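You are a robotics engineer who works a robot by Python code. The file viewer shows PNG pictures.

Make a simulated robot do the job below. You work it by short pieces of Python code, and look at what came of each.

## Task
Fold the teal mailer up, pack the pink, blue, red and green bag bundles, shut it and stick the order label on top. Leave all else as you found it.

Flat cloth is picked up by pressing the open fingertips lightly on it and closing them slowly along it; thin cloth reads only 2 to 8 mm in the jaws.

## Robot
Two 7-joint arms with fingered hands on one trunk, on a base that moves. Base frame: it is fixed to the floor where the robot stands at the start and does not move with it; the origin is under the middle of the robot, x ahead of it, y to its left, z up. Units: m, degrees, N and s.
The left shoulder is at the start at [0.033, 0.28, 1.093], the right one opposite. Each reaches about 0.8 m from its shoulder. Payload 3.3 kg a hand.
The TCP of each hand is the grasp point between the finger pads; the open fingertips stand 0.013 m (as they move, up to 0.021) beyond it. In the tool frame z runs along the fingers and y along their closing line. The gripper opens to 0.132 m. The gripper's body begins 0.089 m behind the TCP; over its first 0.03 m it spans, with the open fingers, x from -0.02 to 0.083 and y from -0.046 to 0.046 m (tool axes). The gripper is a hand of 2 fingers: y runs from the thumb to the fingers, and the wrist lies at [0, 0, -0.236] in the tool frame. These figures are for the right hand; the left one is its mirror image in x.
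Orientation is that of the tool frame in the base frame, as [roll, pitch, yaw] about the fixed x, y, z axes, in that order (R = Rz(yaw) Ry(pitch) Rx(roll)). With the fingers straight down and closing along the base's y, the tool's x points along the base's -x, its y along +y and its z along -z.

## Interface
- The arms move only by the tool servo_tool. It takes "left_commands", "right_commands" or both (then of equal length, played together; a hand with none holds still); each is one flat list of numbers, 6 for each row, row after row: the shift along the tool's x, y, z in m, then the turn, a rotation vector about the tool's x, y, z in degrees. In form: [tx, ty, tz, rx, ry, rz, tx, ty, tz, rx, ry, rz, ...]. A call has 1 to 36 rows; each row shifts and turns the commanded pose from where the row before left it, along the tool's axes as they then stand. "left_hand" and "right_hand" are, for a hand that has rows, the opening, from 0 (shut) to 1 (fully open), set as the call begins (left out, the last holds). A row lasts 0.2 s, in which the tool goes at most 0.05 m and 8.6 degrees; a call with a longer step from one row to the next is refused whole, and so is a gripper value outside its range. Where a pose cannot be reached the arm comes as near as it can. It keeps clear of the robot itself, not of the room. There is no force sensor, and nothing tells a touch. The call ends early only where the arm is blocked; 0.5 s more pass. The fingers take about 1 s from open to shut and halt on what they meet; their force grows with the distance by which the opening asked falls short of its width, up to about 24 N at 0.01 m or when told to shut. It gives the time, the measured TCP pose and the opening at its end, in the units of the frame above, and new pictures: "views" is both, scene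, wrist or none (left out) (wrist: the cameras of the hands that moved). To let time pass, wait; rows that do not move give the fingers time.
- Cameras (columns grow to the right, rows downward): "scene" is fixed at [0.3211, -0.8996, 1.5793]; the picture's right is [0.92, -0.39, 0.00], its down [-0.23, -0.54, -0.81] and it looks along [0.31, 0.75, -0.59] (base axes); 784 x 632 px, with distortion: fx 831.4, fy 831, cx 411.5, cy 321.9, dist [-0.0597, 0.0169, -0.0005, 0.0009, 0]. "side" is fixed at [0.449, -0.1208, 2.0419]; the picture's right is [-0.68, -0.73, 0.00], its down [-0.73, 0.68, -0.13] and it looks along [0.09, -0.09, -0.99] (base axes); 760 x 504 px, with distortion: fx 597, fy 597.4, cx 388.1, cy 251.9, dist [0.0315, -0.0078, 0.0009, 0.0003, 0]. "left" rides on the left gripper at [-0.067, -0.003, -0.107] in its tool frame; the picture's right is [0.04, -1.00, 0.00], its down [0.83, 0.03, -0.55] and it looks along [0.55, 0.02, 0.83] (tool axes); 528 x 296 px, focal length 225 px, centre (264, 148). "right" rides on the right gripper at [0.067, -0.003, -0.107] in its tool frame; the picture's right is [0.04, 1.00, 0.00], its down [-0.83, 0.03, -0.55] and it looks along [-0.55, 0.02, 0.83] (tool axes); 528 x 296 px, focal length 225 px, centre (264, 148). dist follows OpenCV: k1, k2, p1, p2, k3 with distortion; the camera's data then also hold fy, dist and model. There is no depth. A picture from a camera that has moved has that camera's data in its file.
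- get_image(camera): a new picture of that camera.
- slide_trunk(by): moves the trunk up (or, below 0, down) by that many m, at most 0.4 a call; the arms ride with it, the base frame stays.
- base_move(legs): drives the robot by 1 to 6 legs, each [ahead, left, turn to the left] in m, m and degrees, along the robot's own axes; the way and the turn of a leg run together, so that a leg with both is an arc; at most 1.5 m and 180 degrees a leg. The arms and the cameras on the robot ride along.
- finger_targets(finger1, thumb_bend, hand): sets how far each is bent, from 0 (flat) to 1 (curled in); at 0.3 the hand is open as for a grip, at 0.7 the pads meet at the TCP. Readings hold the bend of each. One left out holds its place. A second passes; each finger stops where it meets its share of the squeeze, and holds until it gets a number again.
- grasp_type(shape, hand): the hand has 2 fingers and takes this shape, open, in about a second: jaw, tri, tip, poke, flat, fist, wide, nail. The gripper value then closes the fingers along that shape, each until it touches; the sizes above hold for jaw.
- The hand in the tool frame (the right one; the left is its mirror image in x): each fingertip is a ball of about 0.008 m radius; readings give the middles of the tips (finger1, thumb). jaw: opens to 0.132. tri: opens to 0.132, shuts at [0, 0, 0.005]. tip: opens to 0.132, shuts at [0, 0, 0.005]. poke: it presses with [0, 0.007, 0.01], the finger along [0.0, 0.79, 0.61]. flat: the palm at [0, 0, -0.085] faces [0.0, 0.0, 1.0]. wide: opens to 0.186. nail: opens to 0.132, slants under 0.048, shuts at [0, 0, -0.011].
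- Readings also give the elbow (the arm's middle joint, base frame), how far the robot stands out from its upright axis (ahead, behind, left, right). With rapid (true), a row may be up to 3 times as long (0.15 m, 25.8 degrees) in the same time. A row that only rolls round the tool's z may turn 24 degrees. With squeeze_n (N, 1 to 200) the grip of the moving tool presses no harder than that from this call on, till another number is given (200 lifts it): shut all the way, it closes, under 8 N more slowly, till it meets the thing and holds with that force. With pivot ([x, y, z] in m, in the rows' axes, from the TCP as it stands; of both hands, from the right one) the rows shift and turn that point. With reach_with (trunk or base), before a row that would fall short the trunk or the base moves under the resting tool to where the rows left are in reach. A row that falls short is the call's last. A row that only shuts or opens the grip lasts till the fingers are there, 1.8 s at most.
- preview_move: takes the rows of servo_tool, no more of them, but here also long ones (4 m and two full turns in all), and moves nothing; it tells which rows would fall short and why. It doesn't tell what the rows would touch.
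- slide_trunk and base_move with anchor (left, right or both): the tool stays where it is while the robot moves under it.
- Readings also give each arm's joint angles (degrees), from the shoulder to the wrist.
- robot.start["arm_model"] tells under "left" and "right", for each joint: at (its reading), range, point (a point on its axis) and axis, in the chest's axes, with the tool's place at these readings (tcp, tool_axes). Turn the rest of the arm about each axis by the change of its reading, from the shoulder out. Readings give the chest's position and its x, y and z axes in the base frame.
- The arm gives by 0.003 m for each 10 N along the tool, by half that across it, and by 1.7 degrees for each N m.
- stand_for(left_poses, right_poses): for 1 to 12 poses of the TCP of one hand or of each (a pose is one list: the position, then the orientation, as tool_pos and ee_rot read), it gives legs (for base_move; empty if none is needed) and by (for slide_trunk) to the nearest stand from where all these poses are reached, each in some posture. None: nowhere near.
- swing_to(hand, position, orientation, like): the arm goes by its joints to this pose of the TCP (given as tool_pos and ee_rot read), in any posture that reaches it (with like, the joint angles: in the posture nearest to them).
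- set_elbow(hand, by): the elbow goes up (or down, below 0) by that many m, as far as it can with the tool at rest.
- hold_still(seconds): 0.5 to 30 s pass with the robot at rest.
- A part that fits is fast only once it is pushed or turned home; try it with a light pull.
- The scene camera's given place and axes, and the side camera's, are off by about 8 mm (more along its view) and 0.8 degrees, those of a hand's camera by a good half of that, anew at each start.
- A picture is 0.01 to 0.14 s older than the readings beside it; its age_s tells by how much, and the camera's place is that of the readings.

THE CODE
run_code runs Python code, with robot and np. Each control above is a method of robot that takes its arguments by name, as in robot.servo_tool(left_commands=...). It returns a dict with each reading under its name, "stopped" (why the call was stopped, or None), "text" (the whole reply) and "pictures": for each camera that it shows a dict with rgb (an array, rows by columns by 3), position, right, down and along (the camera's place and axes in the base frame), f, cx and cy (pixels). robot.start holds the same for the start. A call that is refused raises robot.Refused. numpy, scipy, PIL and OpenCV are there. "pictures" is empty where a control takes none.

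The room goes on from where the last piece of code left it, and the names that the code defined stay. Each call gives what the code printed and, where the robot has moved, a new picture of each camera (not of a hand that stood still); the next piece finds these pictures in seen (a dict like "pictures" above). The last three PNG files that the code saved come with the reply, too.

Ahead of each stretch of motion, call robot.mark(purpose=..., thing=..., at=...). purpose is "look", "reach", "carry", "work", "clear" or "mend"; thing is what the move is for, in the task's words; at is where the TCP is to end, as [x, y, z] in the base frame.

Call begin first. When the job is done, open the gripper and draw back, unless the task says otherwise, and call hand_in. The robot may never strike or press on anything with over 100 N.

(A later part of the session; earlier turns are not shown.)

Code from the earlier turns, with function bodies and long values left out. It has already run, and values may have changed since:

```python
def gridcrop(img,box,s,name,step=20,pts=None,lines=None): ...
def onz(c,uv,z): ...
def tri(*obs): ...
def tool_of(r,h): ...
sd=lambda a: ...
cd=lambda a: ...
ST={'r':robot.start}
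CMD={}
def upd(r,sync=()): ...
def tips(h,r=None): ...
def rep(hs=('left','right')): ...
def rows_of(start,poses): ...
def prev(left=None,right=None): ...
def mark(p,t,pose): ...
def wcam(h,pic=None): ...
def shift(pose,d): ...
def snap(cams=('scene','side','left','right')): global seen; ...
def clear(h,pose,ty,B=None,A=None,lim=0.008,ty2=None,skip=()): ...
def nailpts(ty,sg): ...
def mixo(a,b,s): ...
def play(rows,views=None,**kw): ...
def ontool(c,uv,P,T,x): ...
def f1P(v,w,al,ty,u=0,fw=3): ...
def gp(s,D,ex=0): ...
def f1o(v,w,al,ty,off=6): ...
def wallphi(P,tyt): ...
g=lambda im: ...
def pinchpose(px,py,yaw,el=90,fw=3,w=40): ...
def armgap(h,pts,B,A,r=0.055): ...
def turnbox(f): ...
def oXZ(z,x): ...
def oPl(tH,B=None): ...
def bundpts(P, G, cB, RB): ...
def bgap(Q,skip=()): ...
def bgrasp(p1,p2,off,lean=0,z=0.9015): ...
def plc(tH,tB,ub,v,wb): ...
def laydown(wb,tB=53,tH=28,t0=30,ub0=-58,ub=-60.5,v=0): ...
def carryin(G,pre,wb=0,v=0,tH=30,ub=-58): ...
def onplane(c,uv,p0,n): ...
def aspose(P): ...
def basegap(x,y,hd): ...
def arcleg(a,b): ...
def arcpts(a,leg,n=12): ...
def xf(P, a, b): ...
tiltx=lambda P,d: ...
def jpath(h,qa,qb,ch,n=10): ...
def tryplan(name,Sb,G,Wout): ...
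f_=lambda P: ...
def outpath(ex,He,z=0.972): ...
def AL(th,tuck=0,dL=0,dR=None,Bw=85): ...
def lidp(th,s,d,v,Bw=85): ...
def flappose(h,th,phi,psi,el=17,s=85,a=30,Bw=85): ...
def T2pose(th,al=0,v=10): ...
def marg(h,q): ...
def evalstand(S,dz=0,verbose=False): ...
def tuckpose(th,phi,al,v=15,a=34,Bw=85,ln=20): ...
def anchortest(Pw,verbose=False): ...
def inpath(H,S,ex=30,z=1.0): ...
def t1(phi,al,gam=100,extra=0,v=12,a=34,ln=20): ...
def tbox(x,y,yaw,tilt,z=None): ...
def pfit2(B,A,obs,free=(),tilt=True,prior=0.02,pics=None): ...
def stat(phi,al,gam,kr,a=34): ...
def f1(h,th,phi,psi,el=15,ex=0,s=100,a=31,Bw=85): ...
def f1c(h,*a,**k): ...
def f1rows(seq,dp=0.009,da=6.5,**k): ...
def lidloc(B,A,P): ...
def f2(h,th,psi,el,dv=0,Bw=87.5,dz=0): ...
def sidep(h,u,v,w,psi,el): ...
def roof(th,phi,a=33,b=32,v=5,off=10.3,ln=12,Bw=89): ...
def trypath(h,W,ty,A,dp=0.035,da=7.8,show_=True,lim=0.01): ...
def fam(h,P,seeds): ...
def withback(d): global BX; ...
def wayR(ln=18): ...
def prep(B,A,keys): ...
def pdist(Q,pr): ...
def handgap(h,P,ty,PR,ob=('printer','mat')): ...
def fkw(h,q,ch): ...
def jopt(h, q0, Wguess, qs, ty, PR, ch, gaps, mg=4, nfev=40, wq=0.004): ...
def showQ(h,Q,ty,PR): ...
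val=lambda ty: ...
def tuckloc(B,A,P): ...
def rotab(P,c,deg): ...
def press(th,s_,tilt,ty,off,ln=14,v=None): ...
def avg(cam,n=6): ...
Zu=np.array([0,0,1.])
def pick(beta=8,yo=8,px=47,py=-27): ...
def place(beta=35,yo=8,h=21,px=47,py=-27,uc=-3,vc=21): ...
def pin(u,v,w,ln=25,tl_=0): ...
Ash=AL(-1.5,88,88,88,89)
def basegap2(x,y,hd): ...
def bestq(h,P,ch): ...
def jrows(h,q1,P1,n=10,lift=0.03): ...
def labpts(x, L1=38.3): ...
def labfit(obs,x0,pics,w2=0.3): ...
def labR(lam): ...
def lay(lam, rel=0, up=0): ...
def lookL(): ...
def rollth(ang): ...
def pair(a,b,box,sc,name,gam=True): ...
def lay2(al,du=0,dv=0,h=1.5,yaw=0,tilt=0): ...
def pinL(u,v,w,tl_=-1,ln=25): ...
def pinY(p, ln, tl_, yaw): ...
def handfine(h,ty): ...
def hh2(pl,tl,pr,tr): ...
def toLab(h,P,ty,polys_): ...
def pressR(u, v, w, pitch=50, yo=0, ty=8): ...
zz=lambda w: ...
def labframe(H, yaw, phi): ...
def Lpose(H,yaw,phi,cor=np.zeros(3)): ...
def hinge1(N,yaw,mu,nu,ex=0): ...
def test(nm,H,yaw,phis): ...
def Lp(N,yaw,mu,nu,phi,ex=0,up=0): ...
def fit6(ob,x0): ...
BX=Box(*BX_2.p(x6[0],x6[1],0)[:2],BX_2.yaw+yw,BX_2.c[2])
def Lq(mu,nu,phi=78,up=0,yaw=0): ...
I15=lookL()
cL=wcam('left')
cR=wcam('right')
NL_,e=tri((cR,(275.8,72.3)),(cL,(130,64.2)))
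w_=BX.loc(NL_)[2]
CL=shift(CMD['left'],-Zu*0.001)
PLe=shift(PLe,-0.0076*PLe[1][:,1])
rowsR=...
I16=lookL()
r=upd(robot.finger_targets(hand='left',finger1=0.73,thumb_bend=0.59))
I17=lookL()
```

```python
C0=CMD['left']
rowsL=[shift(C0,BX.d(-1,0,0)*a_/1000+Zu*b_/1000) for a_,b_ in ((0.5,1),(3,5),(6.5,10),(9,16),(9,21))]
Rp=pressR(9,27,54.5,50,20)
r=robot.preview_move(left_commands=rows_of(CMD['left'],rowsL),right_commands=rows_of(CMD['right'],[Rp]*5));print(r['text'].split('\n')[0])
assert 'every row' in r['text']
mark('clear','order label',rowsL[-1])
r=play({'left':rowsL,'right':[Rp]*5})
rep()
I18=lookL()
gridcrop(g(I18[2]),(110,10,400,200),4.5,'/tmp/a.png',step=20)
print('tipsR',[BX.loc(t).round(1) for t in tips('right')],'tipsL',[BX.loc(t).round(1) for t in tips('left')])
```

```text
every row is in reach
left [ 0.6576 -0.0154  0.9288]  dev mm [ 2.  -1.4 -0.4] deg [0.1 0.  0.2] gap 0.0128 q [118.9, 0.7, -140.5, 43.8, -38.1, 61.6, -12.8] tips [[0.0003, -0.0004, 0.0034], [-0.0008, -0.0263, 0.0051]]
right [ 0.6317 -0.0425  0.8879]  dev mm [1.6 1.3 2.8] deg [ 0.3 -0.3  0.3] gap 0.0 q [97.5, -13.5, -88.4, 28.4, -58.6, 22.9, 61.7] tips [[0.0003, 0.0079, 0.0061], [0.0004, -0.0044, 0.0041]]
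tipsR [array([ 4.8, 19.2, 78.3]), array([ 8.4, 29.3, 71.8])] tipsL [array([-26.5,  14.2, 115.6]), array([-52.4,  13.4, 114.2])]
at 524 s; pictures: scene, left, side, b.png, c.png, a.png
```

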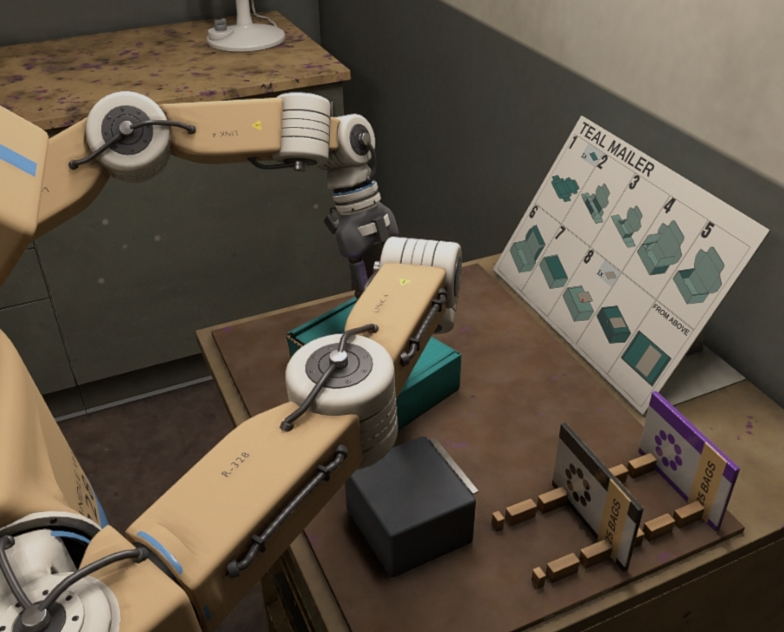

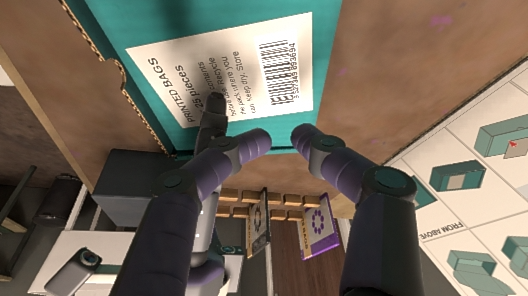

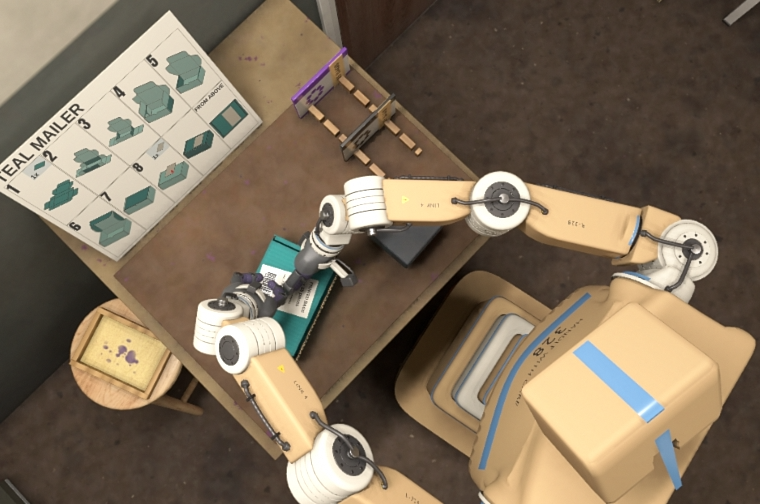

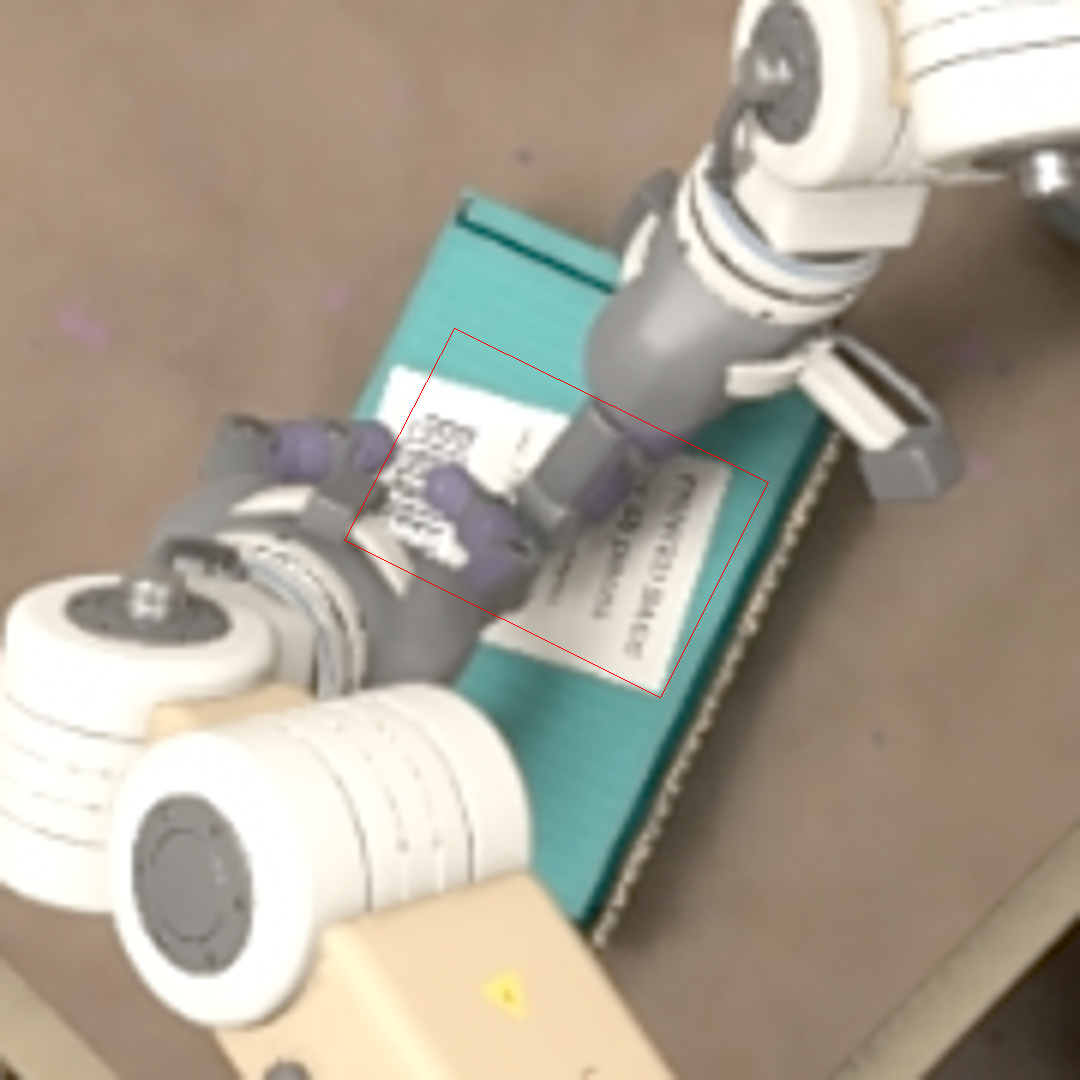

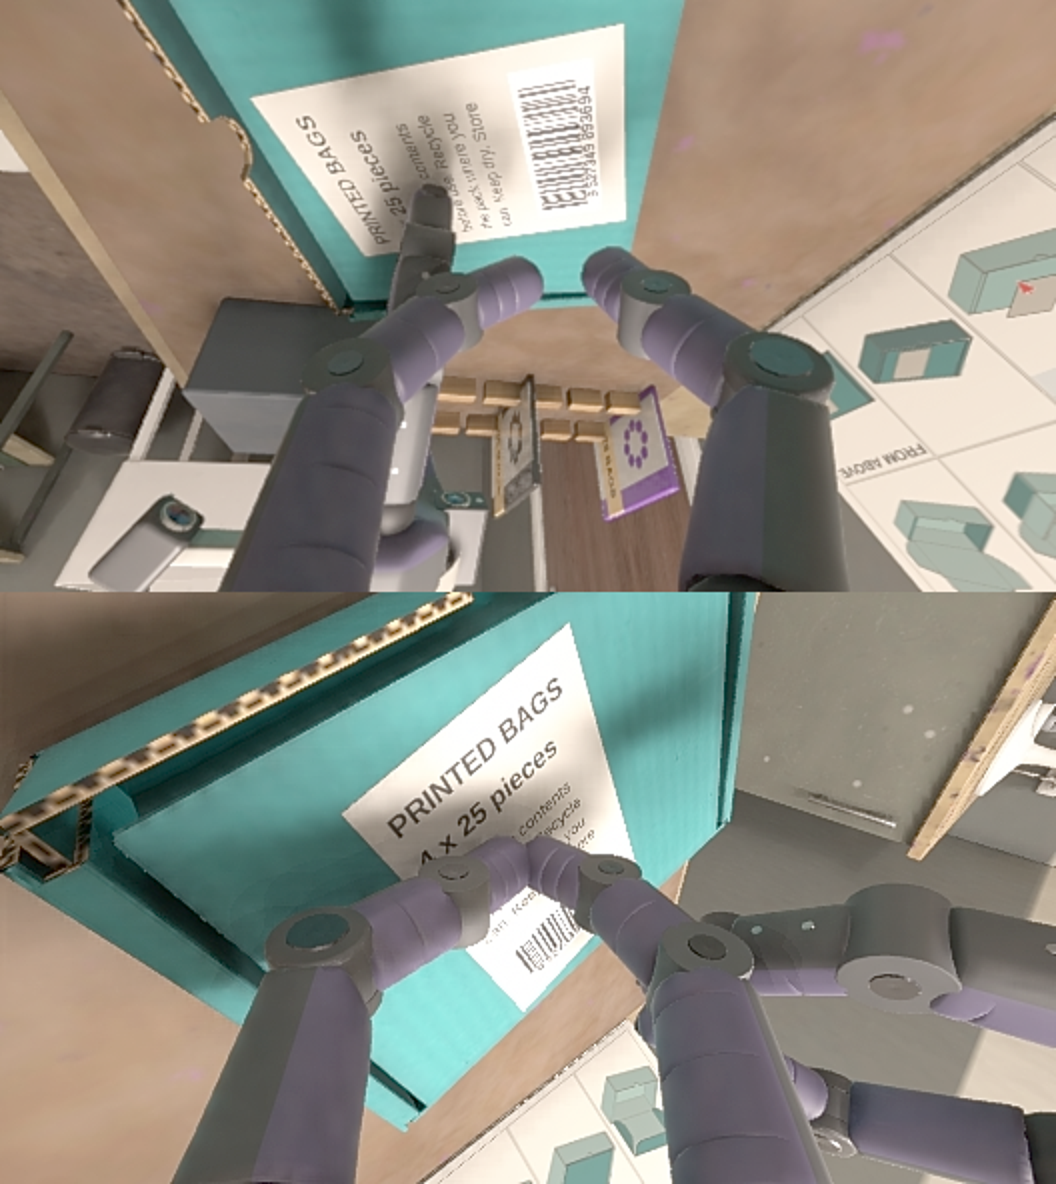

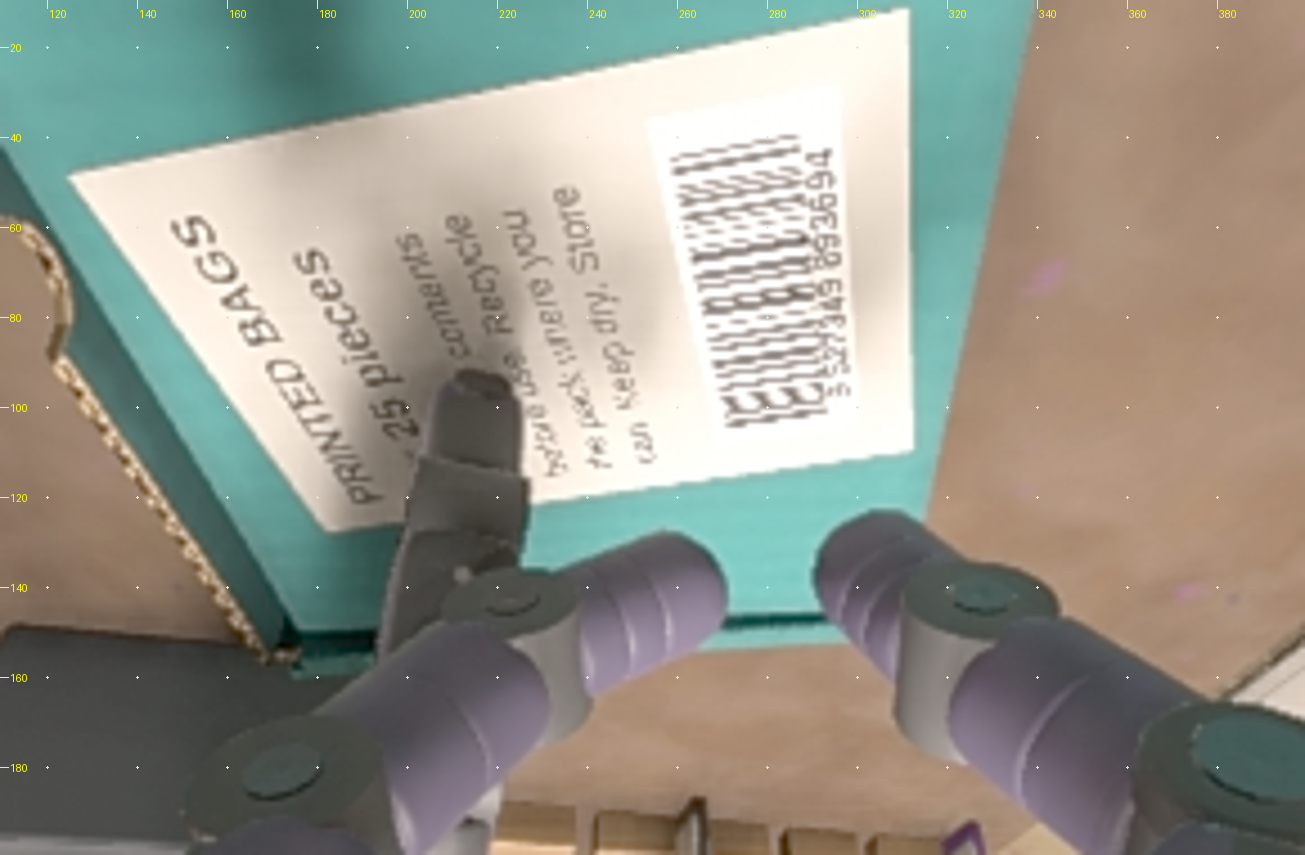

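```python
s=snap();cL=wcam('left');cR=wcam('right')
def onlidp(c,uv):
    p=onz(c,uv,zz(64.5))
    for i in range(3): p=onz(c,uv,zz(64.4-0.022*BX.loc(p)[0]))
    return BX.loc(p)
Lc={'NL':(124.6,48.3),'FL':(311.6,11.3),'FR':(312.6,109.5),'NR':(182.2,128.2),'lidFR':(173,149.7),'back1':(339.5,0),'back2':(315.3,124),'front1':(110,46),'front2':(150,112),'right2':(292,145)}
for k,uv in Lc.items(): print('left',k,onlidp(cL,uv).round(1))
for k,uv in {'NL':(285,15.7),'NR':(171,111),'FR':(261.5,210),'lidFR':(57,119.5),'lidBR':(211.5,255.5),'lidBL':(359,115.5)}.items(): print('right',k,onlidp(cR,uv).round(1))
print('NL',BX.loc(tri((cL,Lc['NL']),(cR,(285,15.7)))[0]).round(1),'NR',BX.loc(tri((cL,Lc['NR']),(cR,(171,111)))[0]).round(1),'FR',BX.loc(tri((cL,Lc['FR']),(cR,(261.5,210)))[0]).round(1))
pR,TR=tool_of(ST['r'],'right');print('nail',[BX.loc(pR+TR@(n+[0,0.0036,0])).round(1) for n in nailpts(8,-1)])
gridcrop(g(I18[3]),(0,0,400,280),3.3,'/tmp/a.png',step=20)
```

```text
left NL [ 55.2 -15.2  63.2]
left FL [-56.9 -32.1  65.7]
left FR [-68.3  42.5  65.9]
left NR [44.2 60.1 63.4]
left lidFR [63.7 91.8 63. ]
left back1 [-70.9 -37.2  66. ]
left back2 [-73.2  60.3  66. ]
left front1 [ 63.2 -17.   63. ]
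left front2 [63.6 39.1 63. ]
left right2 [-55.   90.2  65.6]
right NL [ 54.7 -15.5  63.2]
right NR [42.9 59.4 63.5]
right FR [-71.9  41.   66. ]
right lidFR [61.3 92.1 63.1]
right lidBR [-70.1  91.1  65.9]
right lidBL [-68.6 -97.7  65.9]
NL [ 54.9 -15.3  63.5] NR [43.6 59.4 64.2] FR [-68.1  41.4  67.6]
nail [array([ 0. , 25.8, 59.7]), array([11.9, 21.5, 59.6])]
at 524 s; pictures: a.png
```

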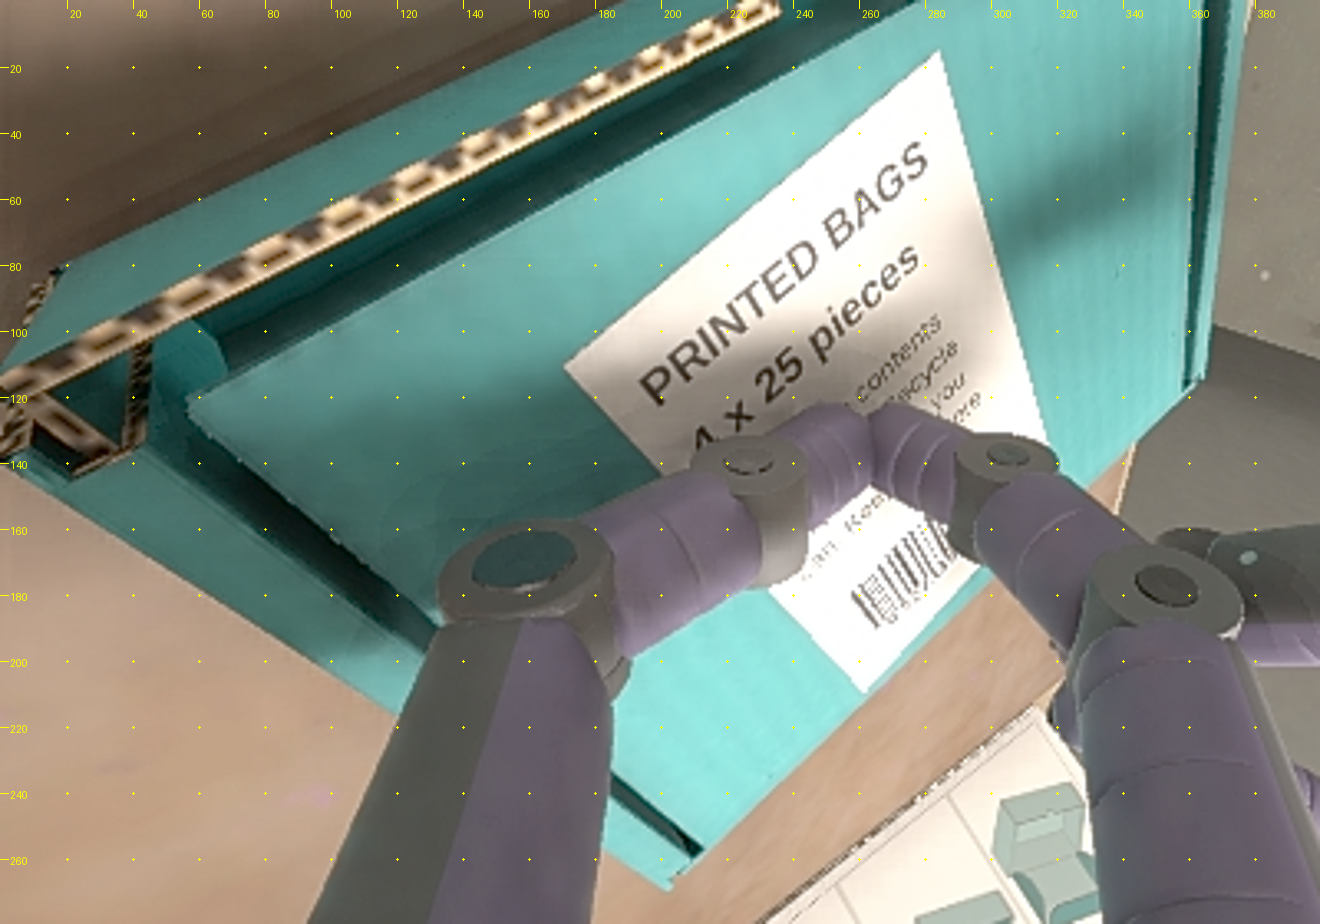

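```python
LC=np.array([-6.6,13.6]);LY=8.6
def labuv(a_,b_): return LC+a_*np.array([cd(LY),sd(LY)])+b_*np.array([-sd(LY),cd(LY)])
lidw=lambda u:64.6-0.022*u
corD=np.array([-0.001,0.001,0.0])
def dab(a_,b_,h):
    u,v=labuv(a_,b_);return shift(pinY((u,v,lidw(u)+h),21,0.7,LY),corD)
PRm=tool_of(ST['r'],'right');C0=CMD['left']
A1=(shift(C0,BX.d(0,-1,0)*0.012)[0],mixo(C0[1],dab(-19,-26,30)[1],0.3))
rows=[A1,dab(-24,-24,42),dab(-20,-27,28),dab(-19,-26,17),dab(-19,-26,10),dab(-19,-26,4),dab(-19,-26,4),dab(-19,-26,4)]
for P in rows: print(BX.loc(P[0]).round(0),hh2(shift(P,-corD),19,PRm,6))
print(np.abs(np.reshape(rows_of(C0,rows),(-1,6))).max(0))
r=prev(left=rows+[dab(-19,0,18),dab(-19,0,4),dab(-19,26,18),dab(-19,26,4),dab(19,26,18),dab(19,26,4),dab(19,-26,18),dab(19,-26,4)])
```

```text
[-25.  -1. 119.] fnail/fdist 7.5
[-26. -17. 112.] fnail/fdist 19.1
[-21. -19.  98.] fnail/fnail 15.4
[-21. -18.  87.] fnail/fnail 11.5
[-21. -18.  80.] fnail/fnail 11.8
[-21. -18.  74.] fnail/fnail 12.6
[-21. -18.  74.] fnail/fnail 12.6
[-21. -18.  74.] fnail/fnail 12.6
[0.017  0.0042 0.012  1.686  0.0903 5.3324]
every row is in reach
left fingertips at the last pose, as now bent (base frame): [[0.611, -0.01, 0.881], [0.634, 0.003, 0.88]]
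at 524 s; pictures: scene, side
```

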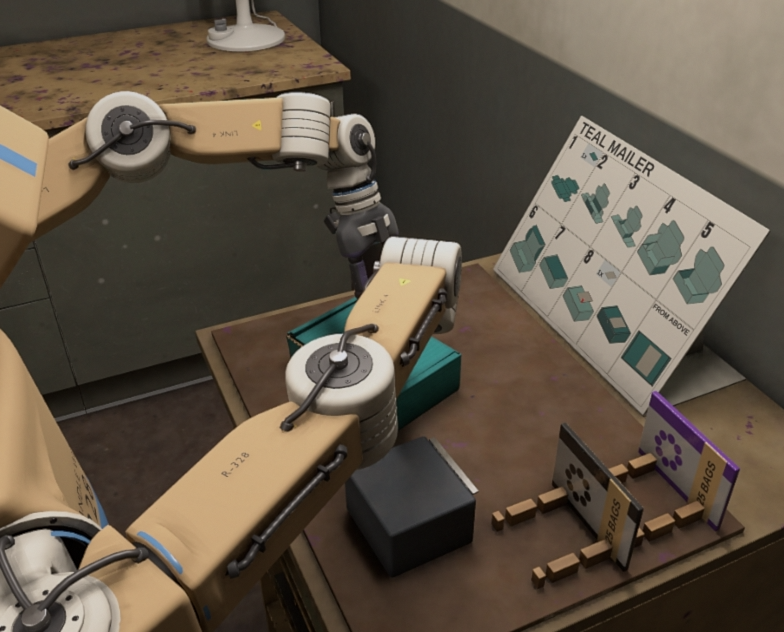

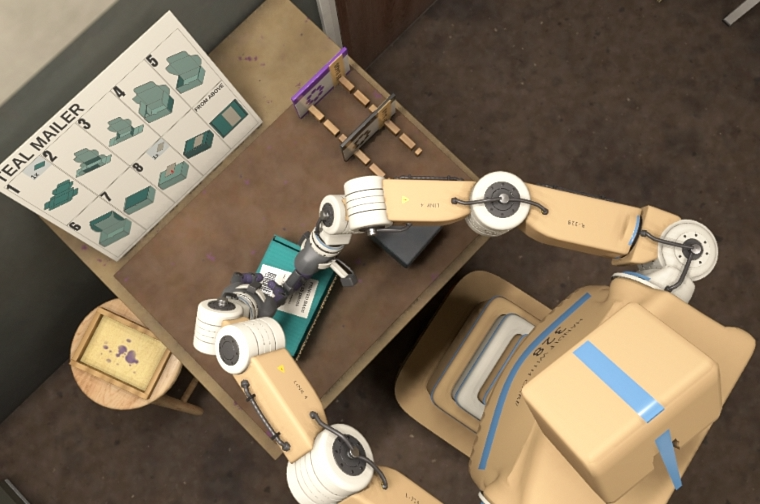

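```python
mark('work','order label',rows[-1])
r=play({'left':rows},left_hand=0.12)
rep()
I19=lookL()
print('tipsR',[BX.loc(t).round(1) for t in tips('right')],'tipsL',[BX.loc(t).round(1) for t in tips('left')])
```

```text
left [0.6434 0.011  0.8899]  dev mm [ 1.9 -0.3  6.1] deg [ 0.3 -0.7  0.3] gap 0.0237 q [117.5, 10.7, -132.6, 58.1, -41.7, 44.8, -9.4] tips [[-0.0007, 0.0195, 0.0051], [0.0004, -0.0193, 0.0046]]
right [ 0.6319 -0.0421  0.8881]  dev mm [1.8 1.7 3. ] deg [ 0.3 -0.5  0.3] gap 0.0 q [97.5, -13.6, -88.6, 28.2, -58.5, 23.1, 61.7] tips [[0.0003, 0.0079, 0.0061], [0.0004, -0.0044, 0.0041]]
tipsR [array([ 4.5, 18.9, 78.5]), array([ 8.1, 29. , 72. ])] tipsL [array([ -3.3, -12.9,  74.3]), array([-41.7, -18. ,  76.2])]
at 526 s; pictures: scene, left, side, a.png, b.png, c.png
```

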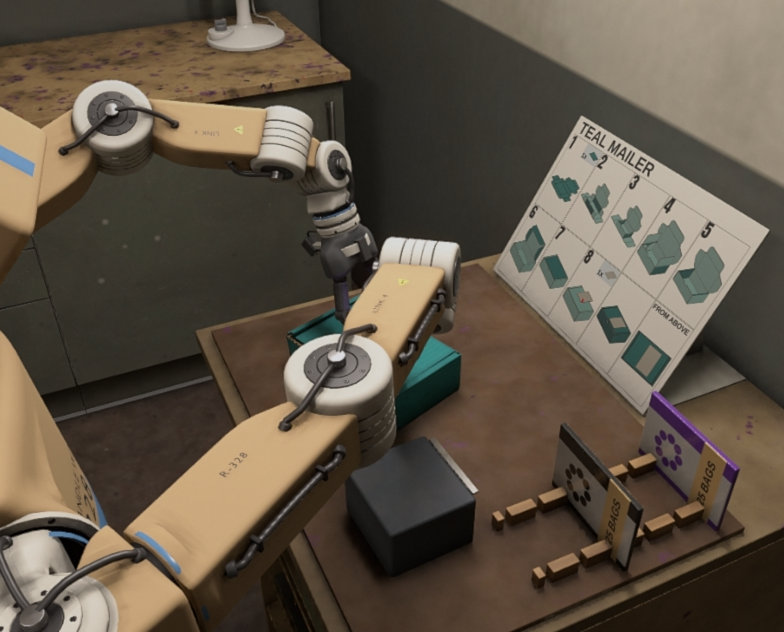

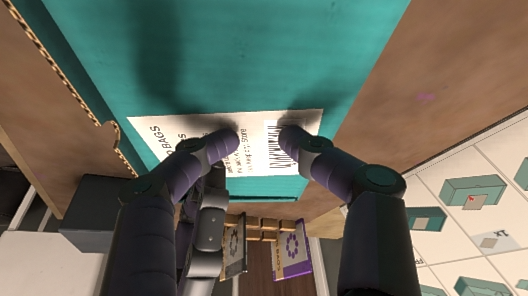

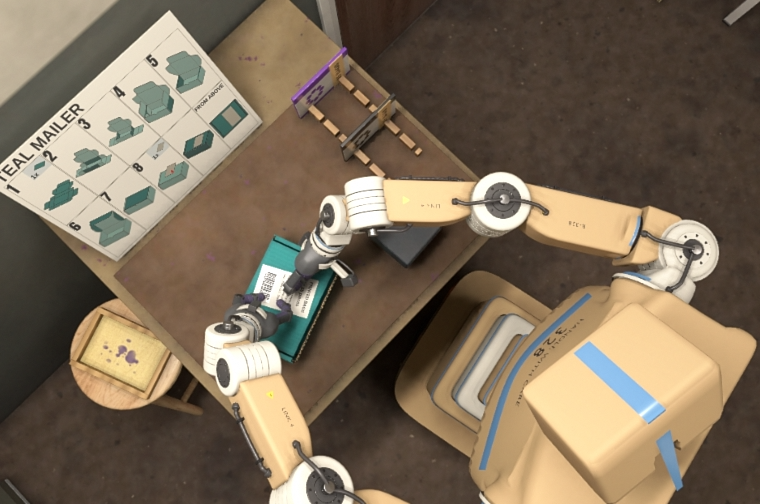

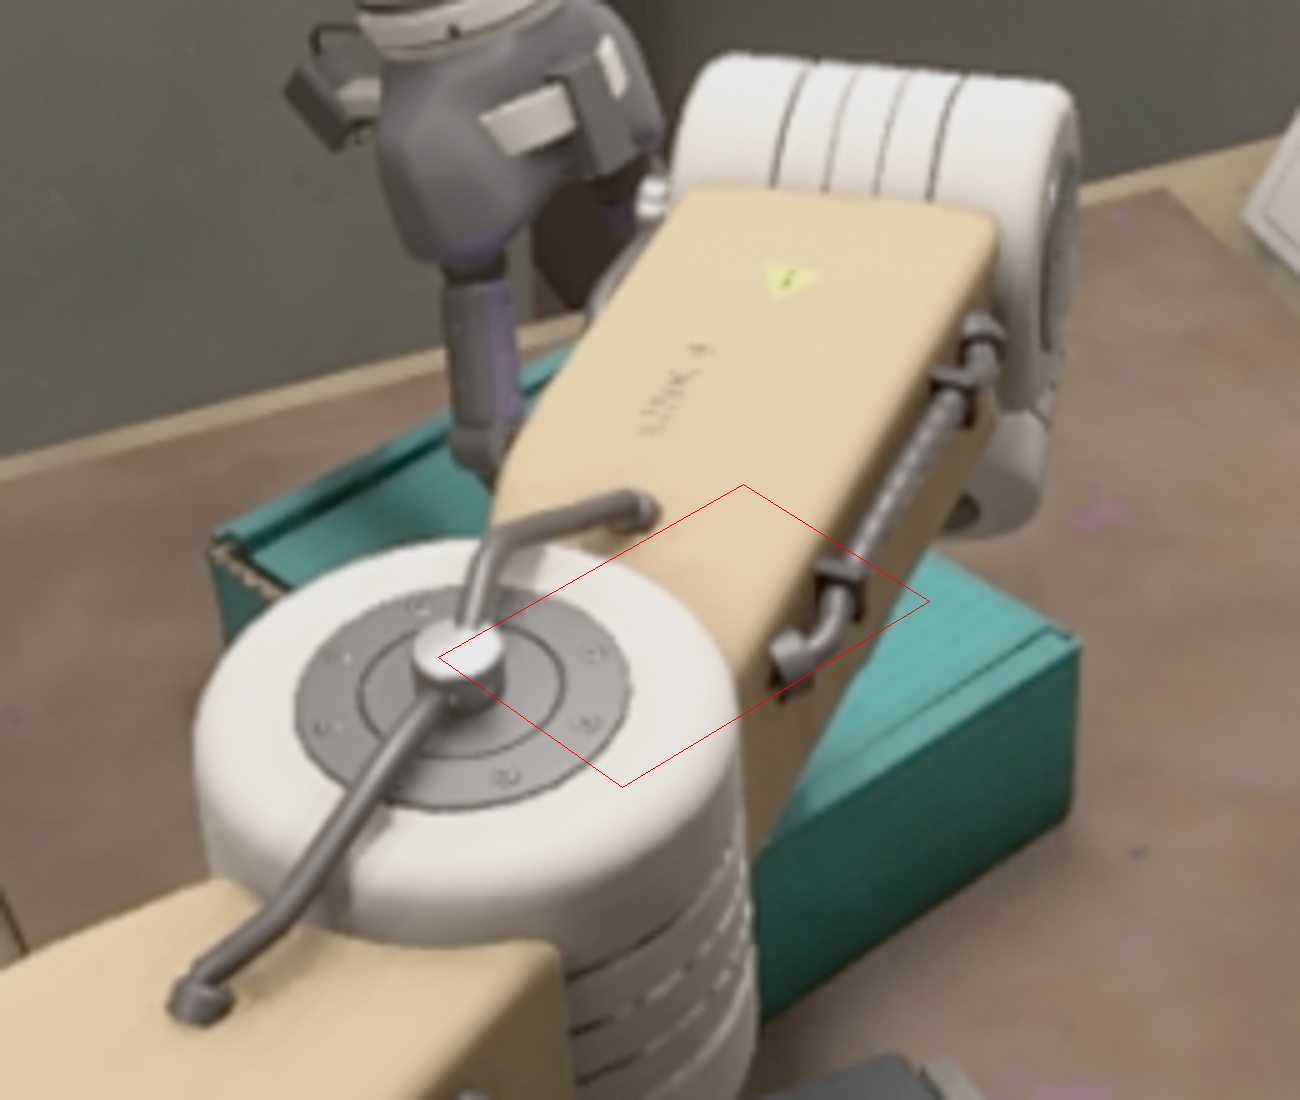

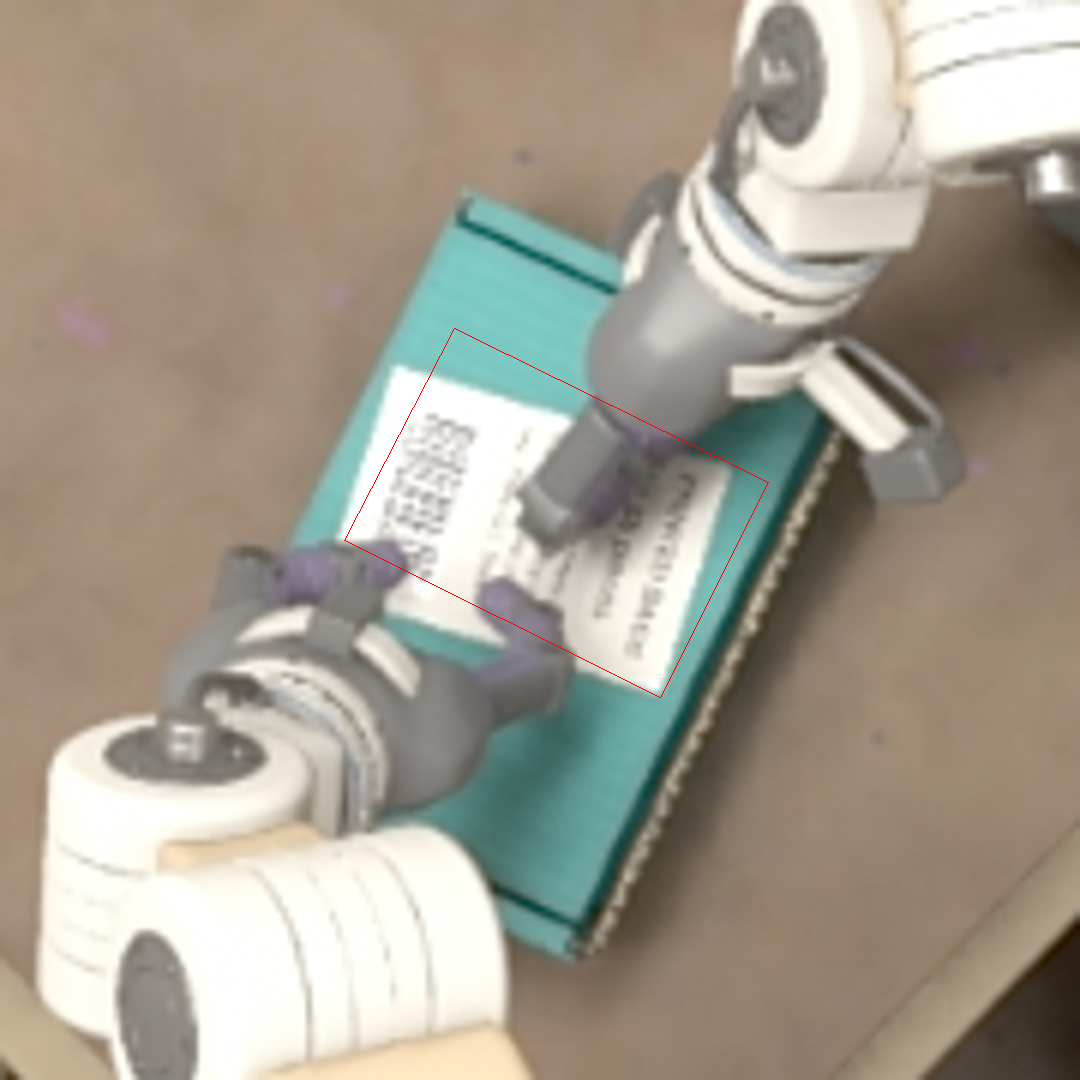

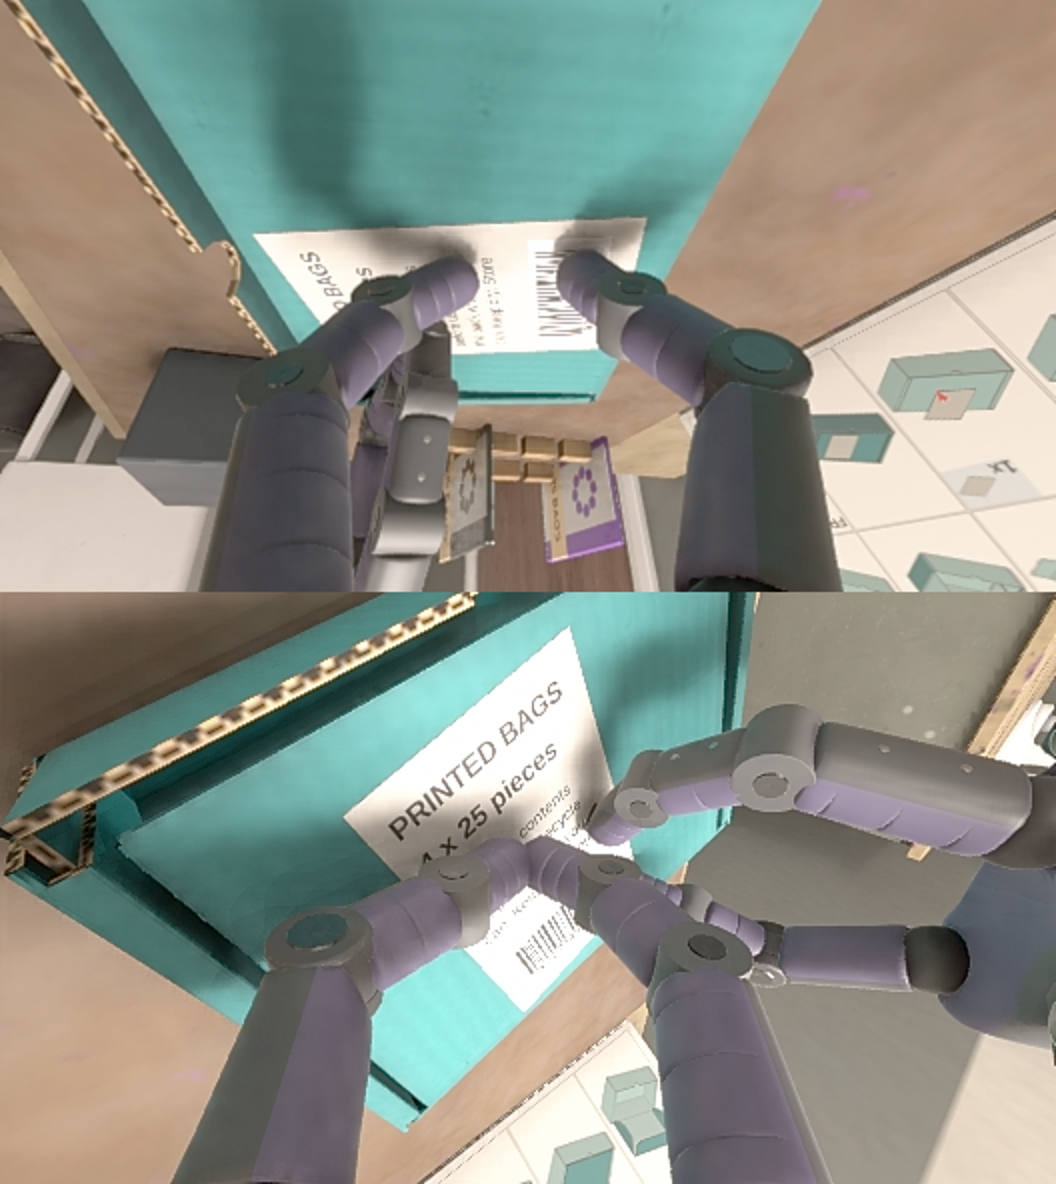

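```python
C0=CMD['right'];zb=-C0[1][:,2]
rowsR=[shift(C0,Zu*a_/1000+zb*b_/1000+BX.d(1,0,0)*c_/1000) for a_,b_,c_ in ((8,0,0),(14,8,2),(16,25,8),(16,45,16),(15,62,24),(14,76,30),(13,86,34))]
rowsL=[dab(-19,b_,4.7) for b_ in (-26,-26,-22,-16.5,-11,-5.5,0)]
for a_,b_ in zip(rowsL,rowsR): print(BX.loc(b_[0]).round(0),hh2(shift(a_,Zu*0.005),19,b_,6))
r=robot.preview_move(left_commands=rows_of(CMD['left'],rowsL),right_commands=rows_of(CMD['right'],rowsR));print(r['text'].split('\n')[0])
assert 'every row' in r['text']
mark('work','order label',rowsL[-1])
r=play({'left':rowsL,'right':rowsR})
rep()
I20=lookL()
print('tipsL',[BX.loc(t).round(1) for t in tips('left')])
```

```text
[10. 29. 83.] fnail/fnail 14.8
[14. 34. 95.] fnail/fnail 23.7
[ 23.  44. 110.] fmid/fnail 34.0
[ 36.  57. 125.] fmid/fnail 44.8
[ 47.  67. 138.] fmid/fnail 53.8
[ 57.  75. 147.] fmid/fnail 61.9
[ 63.  81. 154.] fmid/fnail 66.9
every row is in reach
left [ 0.6552 -0.0108  0.889 ]  dev mm [0.8 0.5 4.4] deg [ 0.3 -0.5  0.4] gap 0.0227 q [116.3, 5.6, -133.2, 52.2, -41.9, 47.7, -8.1] tips [[-0.0007, 0.0195, 0.0051], [-0.0006, -0.0194, 0.0039]]
right [ 0.6007 -0.1129  0.9643]  dev mm [ 1.4 -1.6  0.3] deg [ 0.1 -0.3  0.2] gap 0.0 q [101.5, 8.7, -74.8, 68.7, -68.8, 11.6, 77.6] tips [[0.0006, 0.0057, 0.0059], [0.0002, -0.0049, 0.0043]]
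tipsL [array([-6.5, 11.7, 73.4]), array([-44.8,   5.3,  75.5])]
at 528 s; pictures: scene, right, left, side, a.png, b.png, c.png
```

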